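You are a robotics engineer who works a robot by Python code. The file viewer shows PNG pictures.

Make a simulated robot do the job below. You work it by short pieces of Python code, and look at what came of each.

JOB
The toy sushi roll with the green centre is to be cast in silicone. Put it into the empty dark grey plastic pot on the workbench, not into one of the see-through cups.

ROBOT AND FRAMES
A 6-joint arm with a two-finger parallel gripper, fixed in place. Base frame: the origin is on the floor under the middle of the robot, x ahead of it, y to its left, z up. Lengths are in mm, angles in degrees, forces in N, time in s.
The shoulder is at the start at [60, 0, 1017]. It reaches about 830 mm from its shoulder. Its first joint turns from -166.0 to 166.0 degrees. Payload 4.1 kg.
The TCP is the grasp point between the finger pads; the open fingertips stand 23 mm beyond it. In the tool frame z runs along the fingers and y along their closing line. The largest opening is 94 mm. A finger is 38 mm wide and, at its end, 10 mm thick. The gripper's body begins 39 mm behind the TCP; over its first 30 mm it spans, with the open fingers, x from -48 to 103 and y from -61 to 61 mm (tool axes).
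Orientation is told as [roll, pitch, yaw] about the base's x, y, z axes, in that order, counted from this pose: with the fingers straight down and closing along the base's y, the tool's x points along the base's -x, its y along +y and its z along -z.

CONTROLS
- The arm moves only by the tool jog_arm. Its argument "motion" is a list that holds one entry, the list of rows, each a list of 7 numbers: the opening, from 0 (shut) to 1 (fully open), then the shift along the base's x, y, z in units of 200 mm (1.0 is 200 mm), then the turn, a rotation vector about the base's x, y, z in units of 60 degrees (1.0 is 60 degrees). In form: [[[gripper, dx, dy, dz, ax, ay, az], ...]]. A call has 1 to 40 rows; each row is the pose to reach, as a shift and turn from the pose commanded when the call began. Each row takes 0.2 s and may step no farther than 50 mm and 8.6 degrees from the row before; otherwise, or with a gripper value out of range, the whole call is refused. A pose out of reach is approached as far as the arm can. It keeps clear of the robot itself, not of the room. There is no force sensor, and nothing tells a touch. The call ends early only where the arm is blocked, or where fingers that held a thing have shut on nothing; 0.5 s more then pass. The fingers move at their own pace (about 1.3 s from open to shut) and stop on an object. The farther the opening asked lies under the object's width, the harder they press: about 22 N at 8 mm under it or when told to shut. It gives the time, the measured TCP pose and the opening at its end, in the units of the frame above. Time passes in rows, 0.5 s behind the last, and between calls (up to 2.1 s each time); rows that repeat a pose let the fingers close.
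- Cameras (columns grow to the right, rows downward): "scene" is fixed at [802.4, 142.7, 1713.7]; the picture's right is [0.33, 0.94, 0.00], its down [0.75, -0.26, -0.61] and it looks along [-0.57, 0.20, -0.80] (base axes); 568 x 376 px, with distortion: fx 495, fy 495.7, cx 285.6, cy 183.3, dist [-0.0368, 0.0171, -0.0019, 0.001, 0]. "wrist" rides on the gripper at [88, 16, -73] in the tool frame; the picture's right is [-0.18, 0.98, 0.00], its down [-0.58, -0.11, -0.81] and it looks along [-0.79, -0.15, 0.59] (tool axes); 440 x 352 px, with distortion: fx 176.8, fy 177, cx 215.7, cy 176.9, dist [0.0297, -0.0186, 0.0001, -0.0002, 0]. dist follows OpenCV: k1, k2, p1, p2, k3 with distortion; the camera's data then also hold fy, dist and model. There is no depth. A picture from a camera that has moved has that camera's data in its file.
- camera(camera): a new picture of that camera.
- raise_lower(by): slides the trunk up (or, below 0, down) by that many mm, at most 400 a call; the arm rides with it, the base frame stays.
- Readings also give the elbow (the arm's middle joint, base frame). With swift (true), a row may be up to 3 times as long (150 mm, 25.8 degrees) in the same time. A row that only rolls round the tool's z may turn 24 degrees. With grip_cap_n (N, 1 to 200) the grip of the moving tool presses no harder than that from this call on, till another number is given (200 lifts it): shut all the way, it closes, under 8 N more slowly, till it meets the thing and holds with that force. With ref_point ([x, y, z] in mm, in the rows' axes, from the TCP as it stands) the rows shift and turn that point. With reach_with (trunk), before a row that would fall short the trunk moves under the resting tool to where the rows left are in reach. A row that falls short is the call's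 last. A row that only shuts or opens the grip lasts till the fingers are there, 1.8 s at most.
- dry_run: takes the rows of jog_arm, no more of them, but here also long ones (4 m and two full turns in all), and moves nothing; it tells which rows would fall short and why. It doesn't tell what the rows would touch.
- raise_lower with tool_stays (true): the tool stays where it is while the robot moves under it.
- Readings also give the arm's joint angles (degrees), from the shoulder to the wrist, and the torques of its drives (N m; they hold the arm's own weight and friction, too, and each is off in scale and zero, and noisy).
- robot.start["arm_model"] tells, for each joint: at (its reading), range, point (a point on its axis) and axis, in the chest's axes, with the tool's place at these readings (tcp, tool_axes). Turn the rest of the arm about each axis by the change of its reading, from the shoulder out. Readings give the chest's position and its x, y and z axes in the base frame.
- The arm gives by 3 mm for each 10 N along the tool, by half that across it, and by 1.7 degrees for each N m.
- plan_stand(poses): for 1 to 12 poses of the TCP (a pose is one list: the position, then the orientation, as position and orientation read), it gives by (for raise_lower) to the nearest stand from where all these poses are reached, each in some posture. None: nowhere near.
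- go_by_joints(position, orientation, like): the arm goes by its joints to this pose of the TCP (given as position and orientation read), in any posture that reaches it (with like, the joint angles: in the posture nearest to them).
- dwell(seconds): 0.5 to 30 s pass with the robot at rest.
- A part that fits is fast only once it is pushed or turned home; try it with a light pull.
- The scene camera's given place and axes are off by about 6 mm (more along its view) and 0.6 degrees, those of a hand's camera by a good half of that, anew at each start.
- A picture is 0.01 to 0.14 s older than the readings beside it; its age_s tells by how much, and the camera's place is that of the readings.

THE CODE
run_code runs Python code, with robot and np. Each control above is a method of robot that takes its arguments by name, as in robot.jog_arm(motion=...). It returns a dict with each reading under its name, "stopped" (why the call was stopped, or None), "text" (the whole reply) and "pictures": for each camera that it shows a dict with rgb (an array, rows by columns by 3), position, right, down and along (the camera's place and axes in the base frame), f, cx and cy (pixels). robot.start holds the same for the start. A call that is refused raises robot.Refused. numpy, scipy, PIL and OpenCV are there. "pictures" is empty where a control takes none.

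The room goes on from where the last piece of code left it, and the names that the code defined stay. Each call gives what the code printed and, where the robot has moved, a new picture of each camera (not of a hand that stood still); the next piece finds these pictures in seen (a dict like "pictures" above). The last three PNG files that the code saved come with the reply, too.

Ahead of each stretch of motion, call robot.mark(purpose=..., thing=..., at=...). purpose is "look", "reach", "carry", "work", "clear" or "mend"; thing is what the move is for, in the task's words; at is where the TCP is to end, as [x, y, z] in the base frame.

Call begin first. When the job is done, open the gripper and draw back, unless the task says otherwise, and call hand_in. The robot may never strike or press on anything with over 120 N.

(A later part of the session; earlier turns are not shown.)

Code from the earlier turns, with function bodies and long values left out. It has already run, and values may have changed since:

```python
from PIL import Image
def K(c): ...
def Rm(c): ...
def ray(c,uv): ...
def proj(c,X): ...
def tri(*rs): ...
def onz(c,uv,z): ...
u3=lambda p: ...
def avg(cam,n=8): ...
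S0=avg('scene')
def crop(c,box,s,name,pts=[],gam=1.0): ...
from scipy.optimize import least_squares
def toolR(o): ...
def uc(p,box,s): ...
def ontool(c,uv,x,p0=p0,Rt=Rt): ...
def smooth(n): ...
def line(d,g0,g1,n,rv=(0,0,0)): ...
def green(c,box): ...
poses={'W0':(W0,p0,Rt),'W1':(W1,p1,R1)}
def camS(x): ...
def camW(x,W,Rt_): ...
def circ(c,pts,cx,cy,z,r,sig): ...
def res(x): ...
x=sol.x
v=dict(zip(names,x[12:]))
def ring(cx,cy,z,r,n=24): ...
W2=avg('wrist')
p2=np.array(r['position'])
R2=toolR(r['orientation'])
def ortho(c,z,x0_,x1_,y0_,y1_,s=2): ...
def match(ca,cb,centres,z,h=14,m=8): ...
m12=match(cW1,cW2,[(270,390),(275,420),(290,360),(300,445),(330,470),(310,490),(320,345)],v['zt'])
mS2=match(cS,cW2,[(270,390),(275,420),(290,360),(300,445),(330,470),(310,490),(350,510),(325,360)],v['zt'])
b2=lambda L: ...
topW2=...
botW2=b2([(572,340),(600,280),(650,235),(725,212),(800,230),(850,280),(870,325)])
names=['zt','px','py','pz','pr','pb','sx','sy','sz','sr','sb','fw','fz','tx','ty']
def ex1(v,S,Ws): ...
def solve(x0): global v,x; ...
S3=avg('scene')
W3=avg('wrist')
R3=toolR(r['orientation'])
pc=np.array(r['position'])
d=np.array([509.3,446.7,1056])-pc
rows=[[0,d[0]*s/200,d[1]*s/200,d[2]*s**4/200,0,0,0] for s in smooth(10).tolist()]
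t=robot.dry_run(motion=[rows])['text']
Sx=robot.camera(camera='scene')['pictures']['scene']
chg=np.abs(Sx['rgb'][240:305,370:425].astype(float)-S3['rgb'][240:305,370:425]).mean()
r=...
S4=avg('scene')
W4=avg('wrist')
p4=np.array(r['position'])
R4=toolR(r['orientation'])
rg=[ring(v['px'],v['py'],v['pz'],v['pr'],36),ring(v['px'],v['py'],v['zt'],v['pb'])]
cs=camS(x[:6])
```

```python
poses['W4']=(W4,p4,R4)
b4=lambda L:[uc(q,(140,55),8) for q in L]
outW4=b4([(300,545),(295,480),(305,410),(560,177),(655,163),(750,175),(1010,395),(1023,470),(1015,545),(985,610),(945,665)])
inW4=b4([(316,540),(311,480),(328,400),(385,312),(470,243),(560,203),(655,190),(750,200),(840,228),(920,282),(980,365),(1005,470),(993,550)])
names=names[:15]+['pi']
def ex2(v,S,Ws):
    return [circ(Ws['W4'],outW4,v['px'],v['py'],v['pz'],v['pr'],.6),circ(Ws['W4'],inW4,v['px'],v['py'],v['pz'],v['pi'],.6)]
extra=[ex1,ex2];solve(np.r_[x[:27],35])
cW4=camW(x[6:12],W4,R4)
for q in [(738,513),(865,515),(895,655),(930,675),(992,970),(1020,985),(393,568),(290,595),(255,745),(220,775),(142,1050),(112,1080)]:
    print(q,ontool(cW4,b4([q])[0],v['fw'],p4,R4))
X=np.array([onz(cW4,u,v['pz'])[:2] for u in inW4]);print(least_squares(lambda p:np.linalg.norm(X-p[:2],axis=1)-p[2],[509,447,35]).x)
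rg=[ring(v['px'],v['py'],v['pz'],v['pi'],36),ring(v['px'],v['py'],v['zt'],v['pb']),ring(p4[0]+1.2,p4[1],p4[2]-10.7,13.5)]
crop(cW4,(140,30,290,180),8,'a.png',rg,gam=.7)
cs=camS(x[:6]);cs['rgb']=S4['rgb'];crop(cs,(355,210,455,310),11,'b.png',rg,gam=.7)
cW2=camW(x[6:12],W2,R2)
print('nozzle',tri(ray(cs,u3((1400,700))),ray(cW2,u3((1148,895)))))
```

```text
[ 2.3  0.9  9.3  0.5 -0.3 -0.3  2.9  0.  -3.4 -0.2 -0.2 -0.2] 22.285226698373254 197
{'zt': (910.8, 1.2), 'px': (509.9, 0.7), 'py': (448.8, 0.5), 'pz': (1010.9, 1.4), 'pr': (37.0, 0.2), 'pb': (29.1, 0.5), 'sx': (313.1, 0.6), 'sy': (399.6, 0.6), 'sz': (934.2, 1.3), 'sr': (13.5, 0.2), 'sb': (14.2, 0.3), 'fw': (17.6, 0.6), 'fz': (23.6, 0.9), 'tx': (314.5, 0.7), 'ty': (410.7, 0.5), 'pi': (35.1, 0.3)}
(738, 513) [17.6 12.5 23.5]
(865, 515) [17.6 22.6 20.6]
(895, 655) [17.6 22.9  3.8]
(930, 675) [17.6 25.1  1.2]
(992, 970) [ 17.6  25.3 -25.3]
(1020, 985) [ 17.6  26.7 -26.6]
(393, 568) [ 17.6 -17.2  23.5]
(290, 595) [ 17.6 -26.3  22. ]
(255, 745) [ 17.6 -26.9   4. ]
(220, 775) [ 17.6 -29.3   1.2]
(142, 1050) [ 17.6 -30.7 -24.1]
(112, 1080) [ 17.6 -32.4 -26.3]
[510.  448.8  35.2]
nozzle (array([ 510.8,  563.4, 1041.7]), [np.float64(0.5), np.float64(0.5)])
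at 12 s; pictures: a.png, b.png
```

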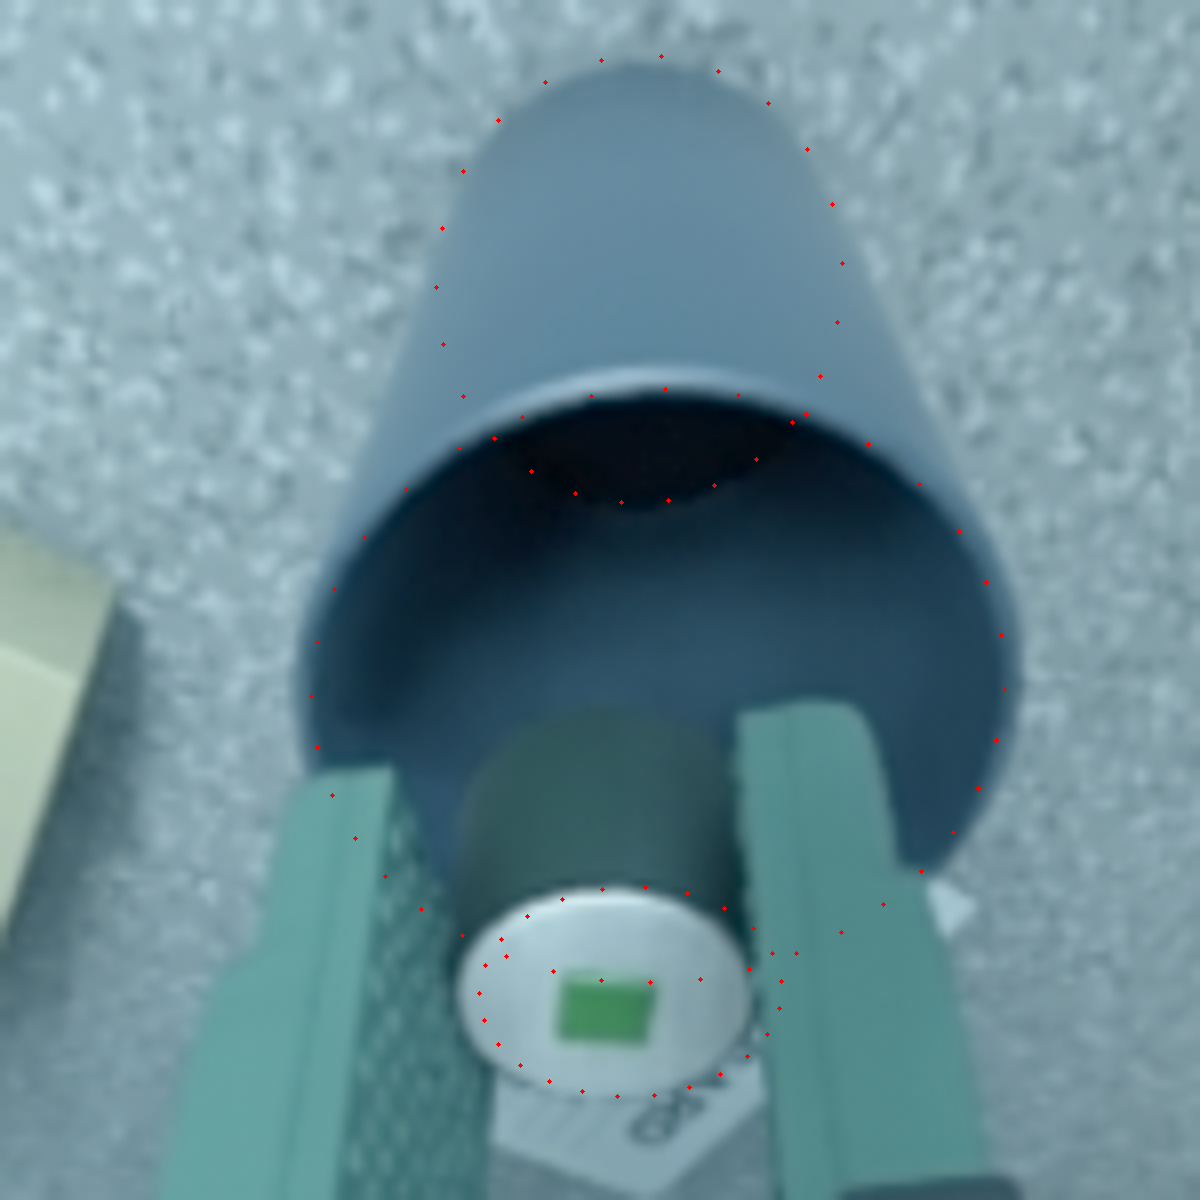

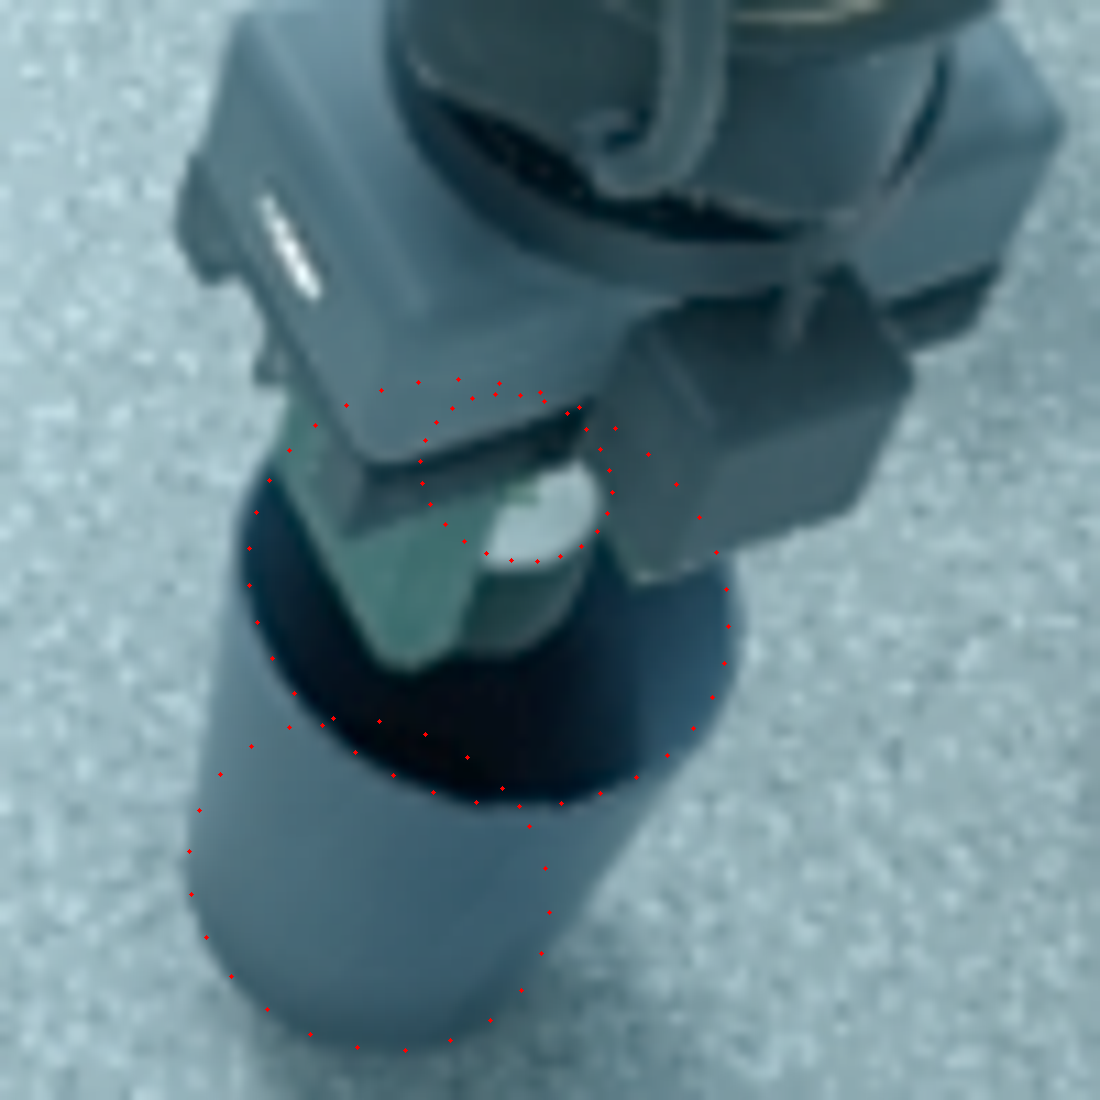

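```python
tg=np.array([509.7,450.7,1014.5])
robot.mark(purpose="carry",thing="toy sushi roll with the green centre",at=tg.tolist())
d=tg-p4
rows=[[0,d[0]*a/200,d[1]*a/200,d[2]*b/200,0,0,0] for a,b in [(.5,.1),(1,.32),(1,.6),(1,.85),(1,1)]]
r=robot.jog_arm(motion=[rows]);print(r['text'])
S5=avg('scene');W5=avg('wrist');p5=np.array(r['position']);R5=toolR(r['orientation'])
rg=[ring(v['px'],v['py'],v['pz'],v['pi'],36),ring(v['px'],v['py'],v['zt'],v['pb'])]
crop(camW(x[6:12],W5,R5),(130,50,300,220),7,'a.png',rg,gam=.7)
cs=camS(x[:6]);cs['rgb']=S5['rgb'];crop(cs,(355,210,455,310),11,'b.png',rg,gam=.7)
```

```text
time_s: 13.4
position: [511.5, 451.6, 1013.1]
orientation: [0.0, 0.0, 0.1]
gripper_width: 28.5
joint angles: [-45.0, 66.9, 0.0, 36.0, 0.0, 77.0, 45.0]
joint torques: [0.38, -20.62, 0.18, -7.19, -0.03, -0.03, -0.05]
elbow: [271.7, 211.5, 1232.1]
joints allow a turn about the tool's z of: [120.0, -210.0]
trunk travel left (down, up): [-572.0, 18.0]
chest position: [0.0, 1.2, 1141.8]
chest axes: [[1.0, 0.0, 0.0], [0.0, 1.0, -0.0002], [0.0, 0.0002, 1.0]]
at 13 s; pictures: scene, wrist, a.png, b.png
```

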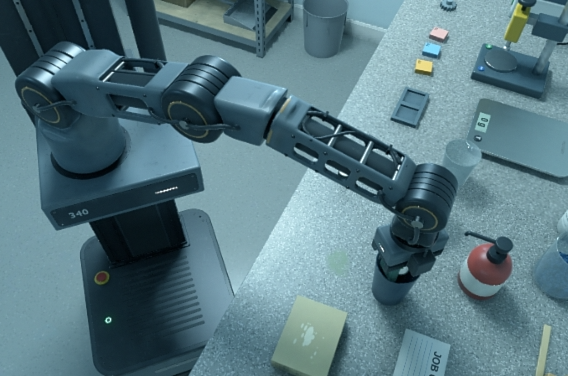

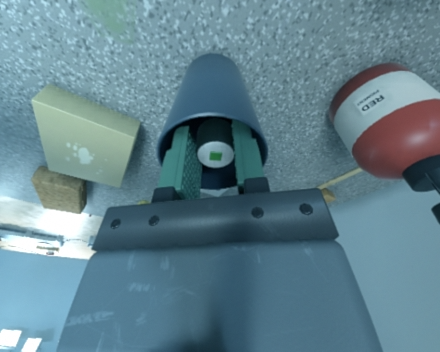

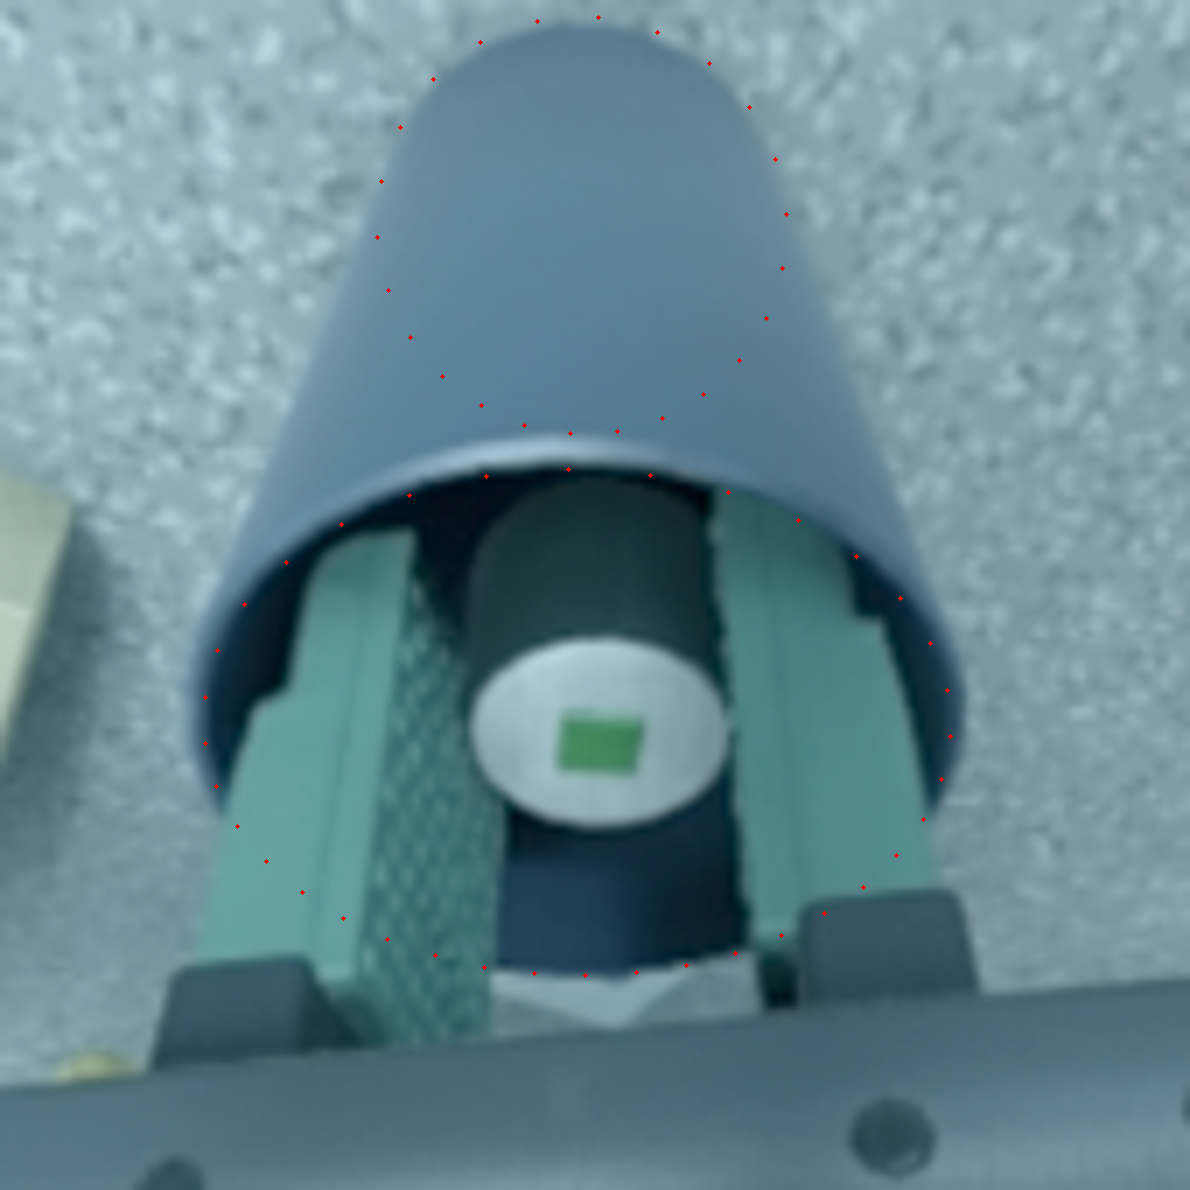

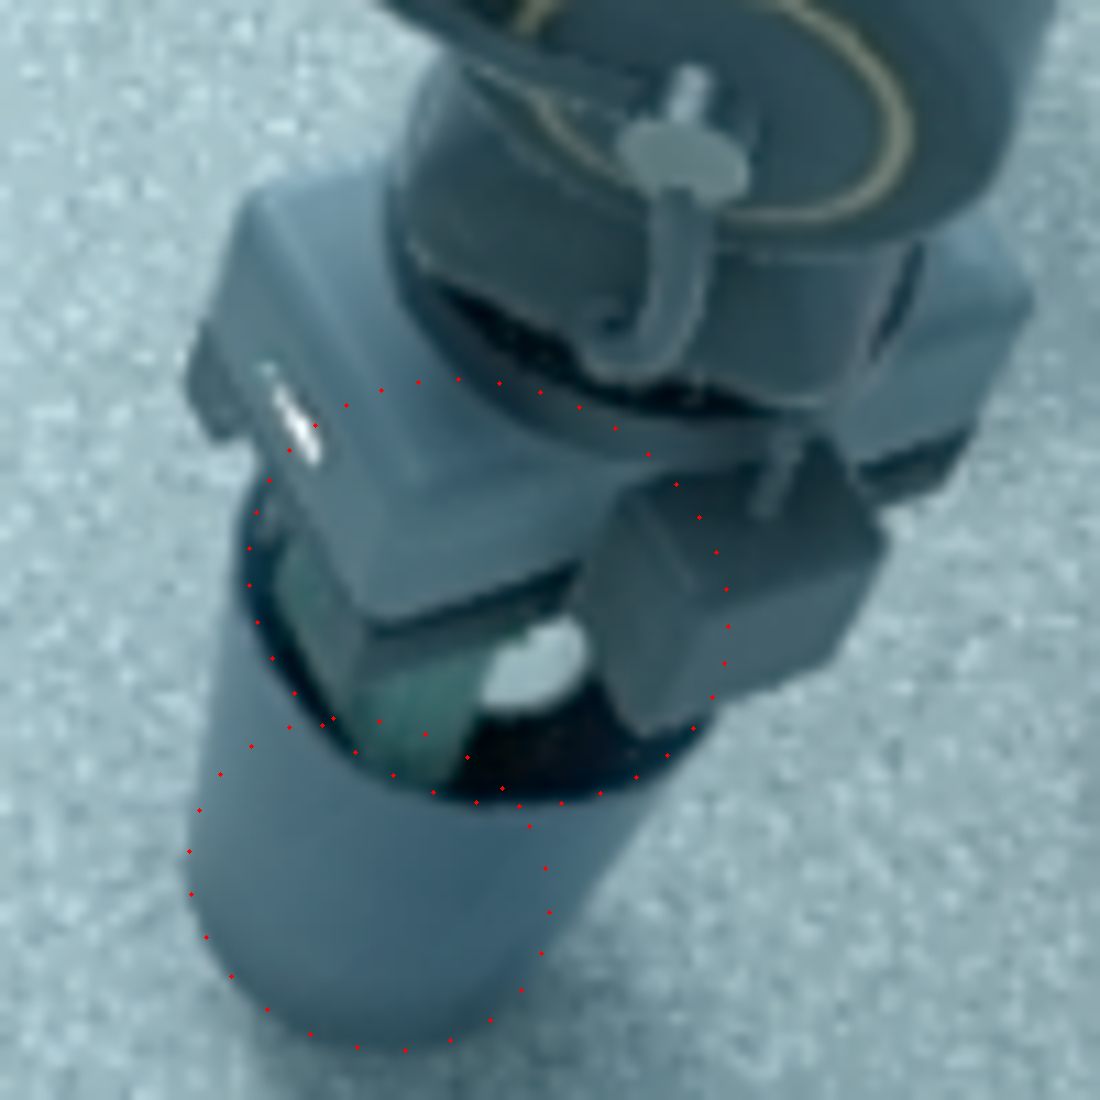

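```python
robot.mark(purpose="clear",thing="toy sushi roll with the green centre",at=[508,447,1088])
r=robot.jog_arm(motion=[[[.352,-1.5/200,-.6/200,0,0,0,0]]]);print(r['text'])
W6=robot.camera(camera='wrist')['pictures']['wrist'];crop(W6,(130,50,300,220),6,'c.png',gam=.7)
print(W5['rgb'][144:149,208:222].mean(),W6['rgb'][144:149,208:222].mean())
if W6['rgb'][144:149,208:222].mean()<.6*W5['rgb'][144:149,208:222].mean():
    rows=[[g,a/200,b/200,c/200,0,0,0] for g,a,b,c in [(.352,0,0,6),(.352,0,0,18),(.352,0,0,34),(.352,0,-1,52),(.6,-1,-3,67),(1,-2,-4,75)]]
    r=robot.jog_arm(motion=[rows]);print(r['text'])
S7=avg('scene');W7=avg('wrist');p7=np.array(r['position']);R7=toolR(r['orientation'])
crop(camW(x[6:12],W7,R7),(150,20,290,160),8,'a.png',rg,gam=.6)
cs=camS(x[:6]);cs['rgb']=S7['rgb'];crop(cs,(355,210,455,310),11,'b.png',rg,gam=.6)
```

```text
time_s: 14.2
position: [509.6, 450.3, 1014.4]
orientation: [0.0, 0.0, 0.1]
gripper_width: 33.3
joint angles: [-45.1, 66.3, 0.0, 37.0, 0.0, 76.5, 45.0]
joint torques: [0.4, -20.34, 0.24, -7.39, -0.01, -0.04, -0.04]
elbow: [270.9, 211.7, 1234.2]
joints allow a turn about the tool's z of: [120.0, -210.0]
trunk travel left (down, up): [-572.0, 18.0]
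chest position: [0.0, 1.1, 1141.8]
chest axes: [[1.0, 0.0, 0.0], [0.0, 1.0, -0.0001], [0.0, 0.0001, 1.0]]
160.8 39.84761904761905
time_s: 16.2
position: [507.0, 446.8, 1089.9]
orientation: [-0.2, -0.3, 0.2]
gripper_width: 94.1
joint angles: [-45.1, 62.2, 0.0, 31.8, -0.3, 86.0, 45.1]
joint torques: [0.31, -19.85, 0.24, -7.55, -0.01, 0.06, -0.03]
elbow: [267.1, 209.2, 1255.7]
joints allow a turn about the tool's z of: [120.0, -210.0]
trunk travel left (down, up): [-572.0, 18.0]
chest position: [0.1, 1.2, 1141.8]
chest axes: [[1.0, 0.0, -0.0001], [0.0, 1.0, -0.0003], [0.0001, 0.0003, 1.0]]
at 16 s; pictures: scene, wrist, c.png, a.png, b.png
```

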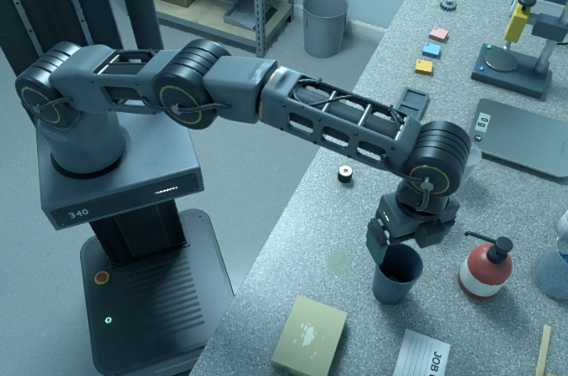

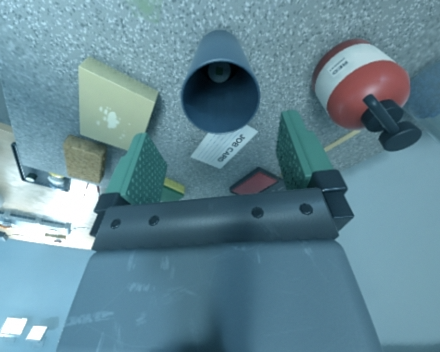

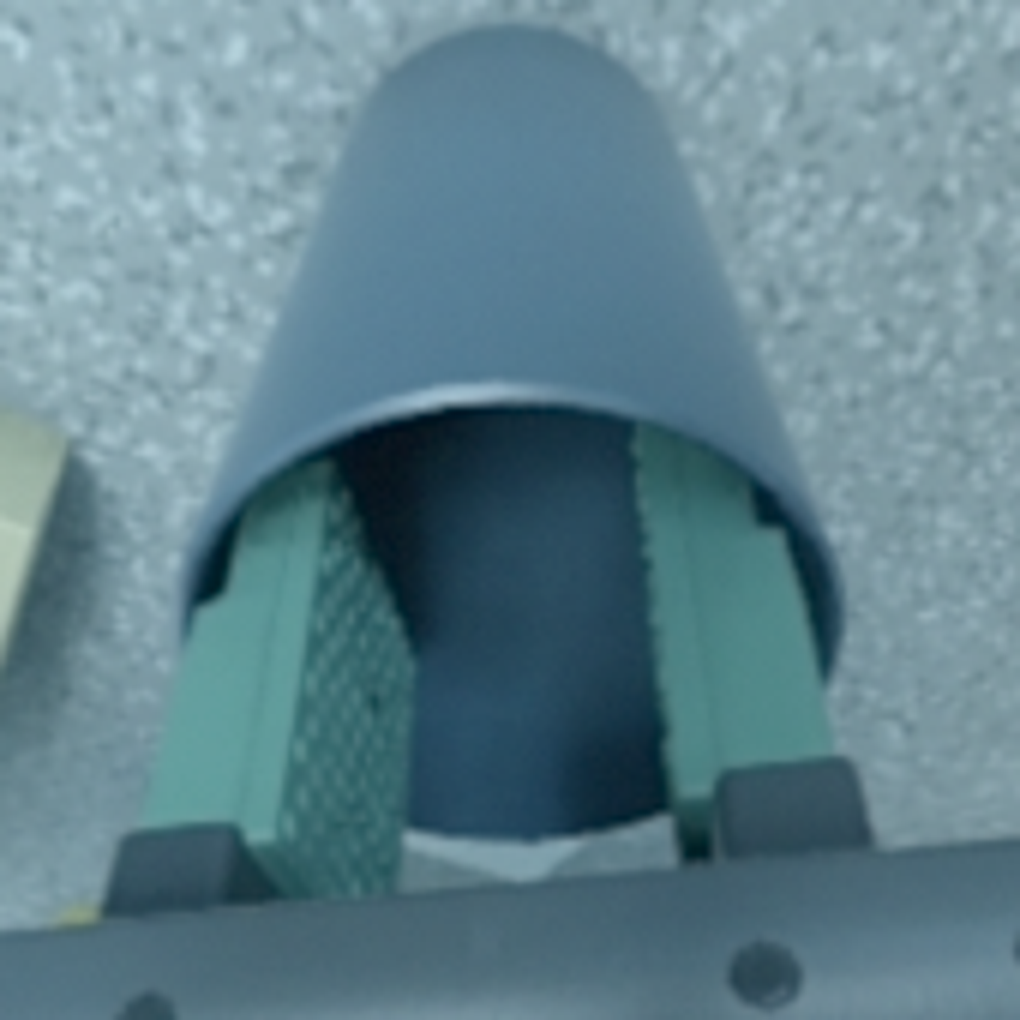

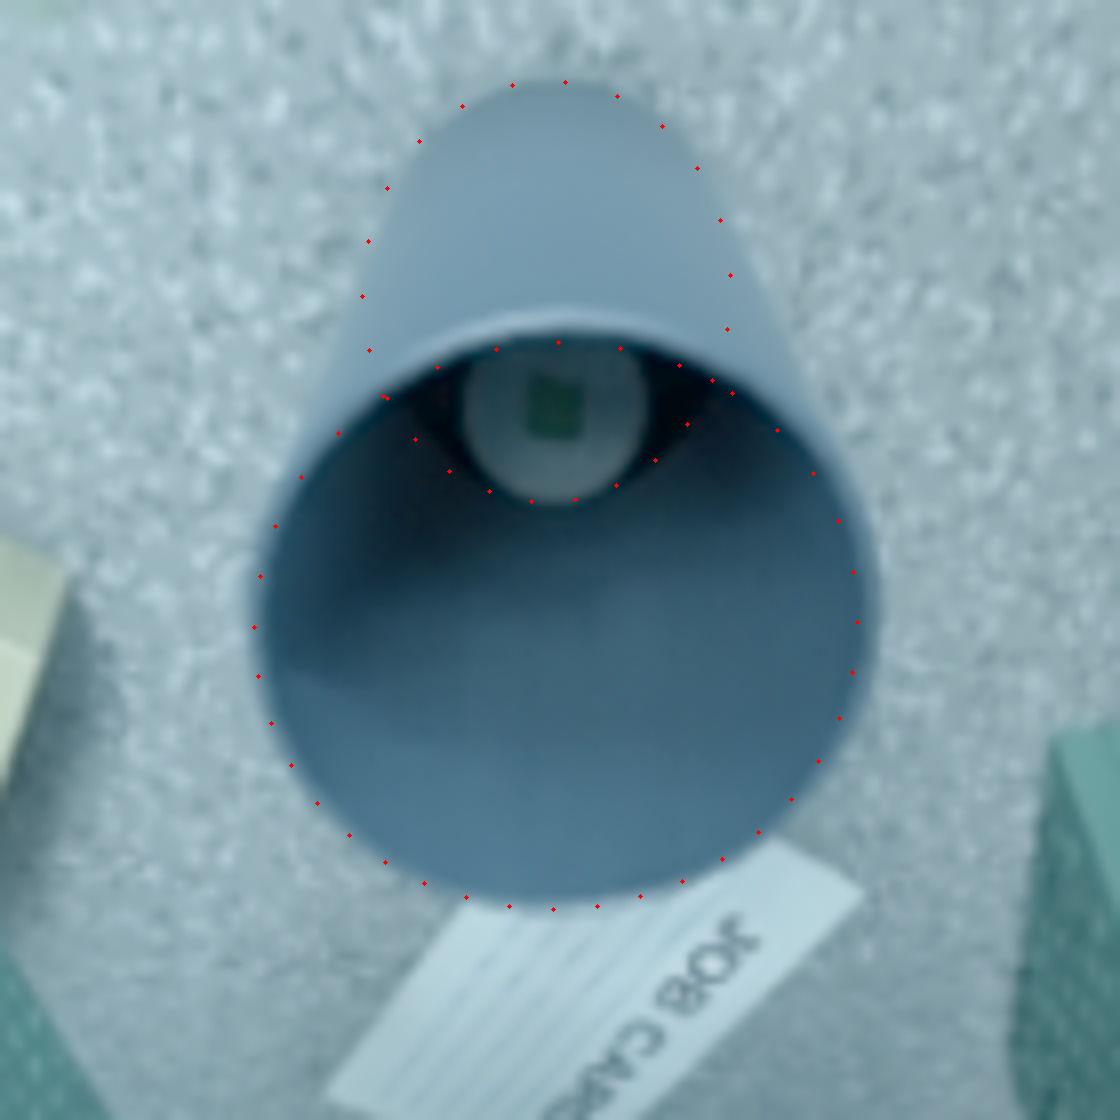

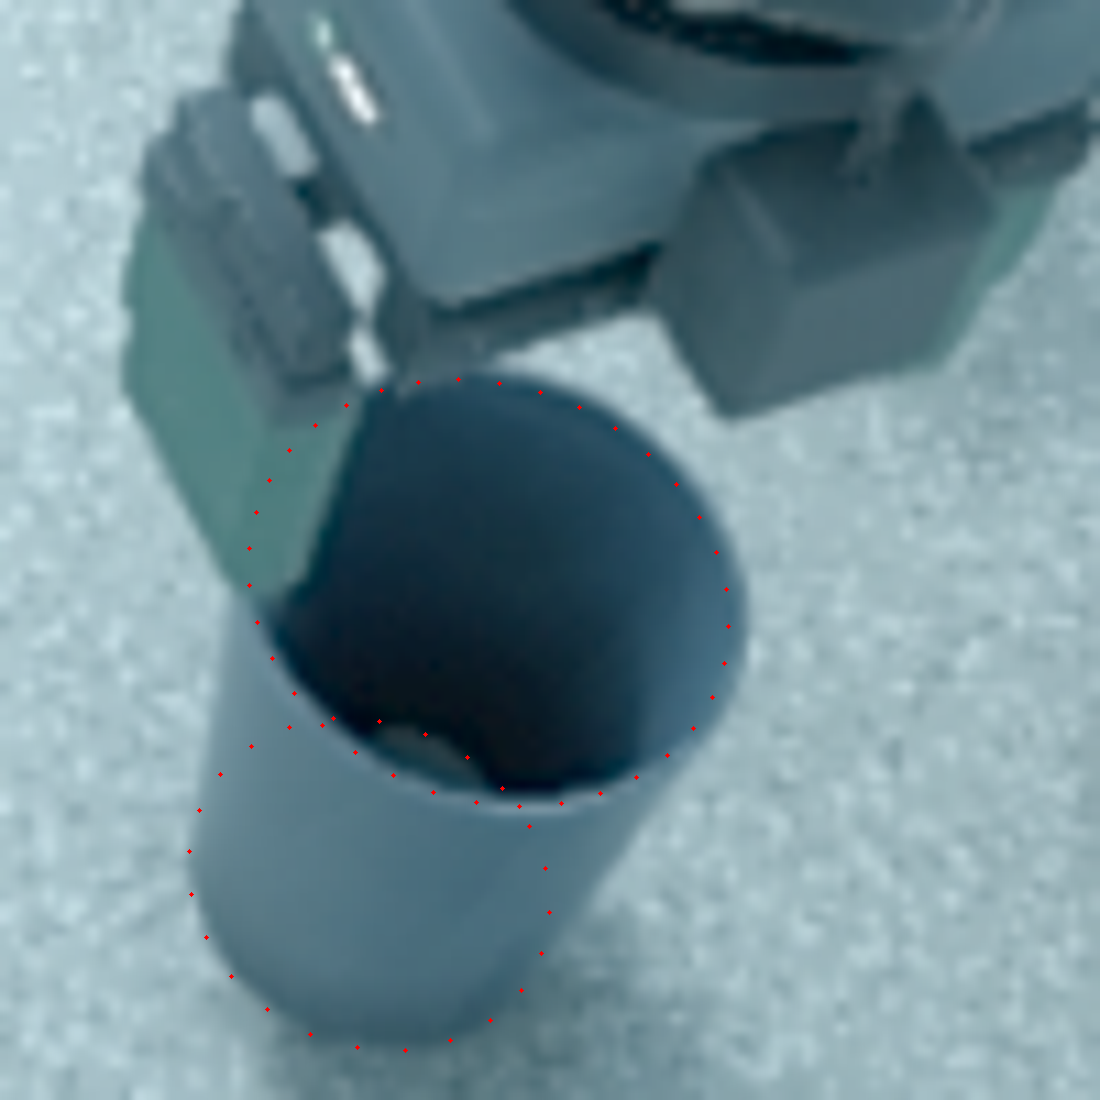

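```python
robot.mark(purpose="clear",thing="dark grey plastic pot",at=[457,397,1150])
r=robot.jog_arm(motion=[line((-50,-50,60),1,1,4)]);print(r['position'],r['gripper_width'],r['stopped'])
S8=avg('scene')
Image.fromarray(np.hstack([S0['rgb'][:,230:],S8['rgb'][:,230:]])).resize((338*4,752),Image.LANCZOS).save('a.png')
```

```text
[454.2, 395.3, 1149.6] 94.1 None
at 17 s; pictures: scene, wrist, a.png
```

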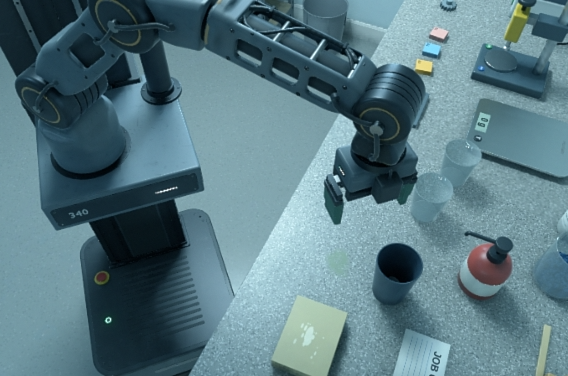

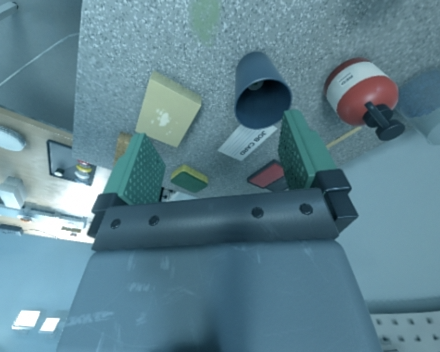

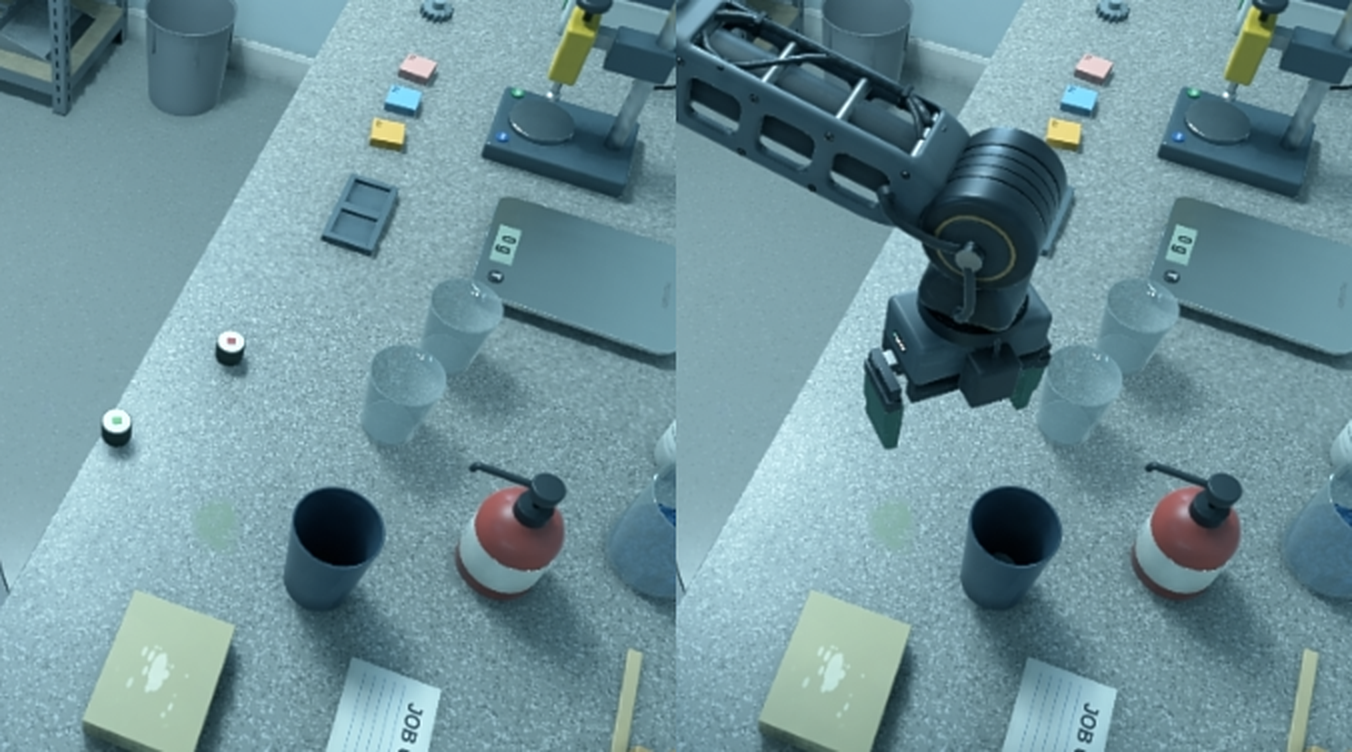

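Request:
hand_in()

```text
Handed in.
```

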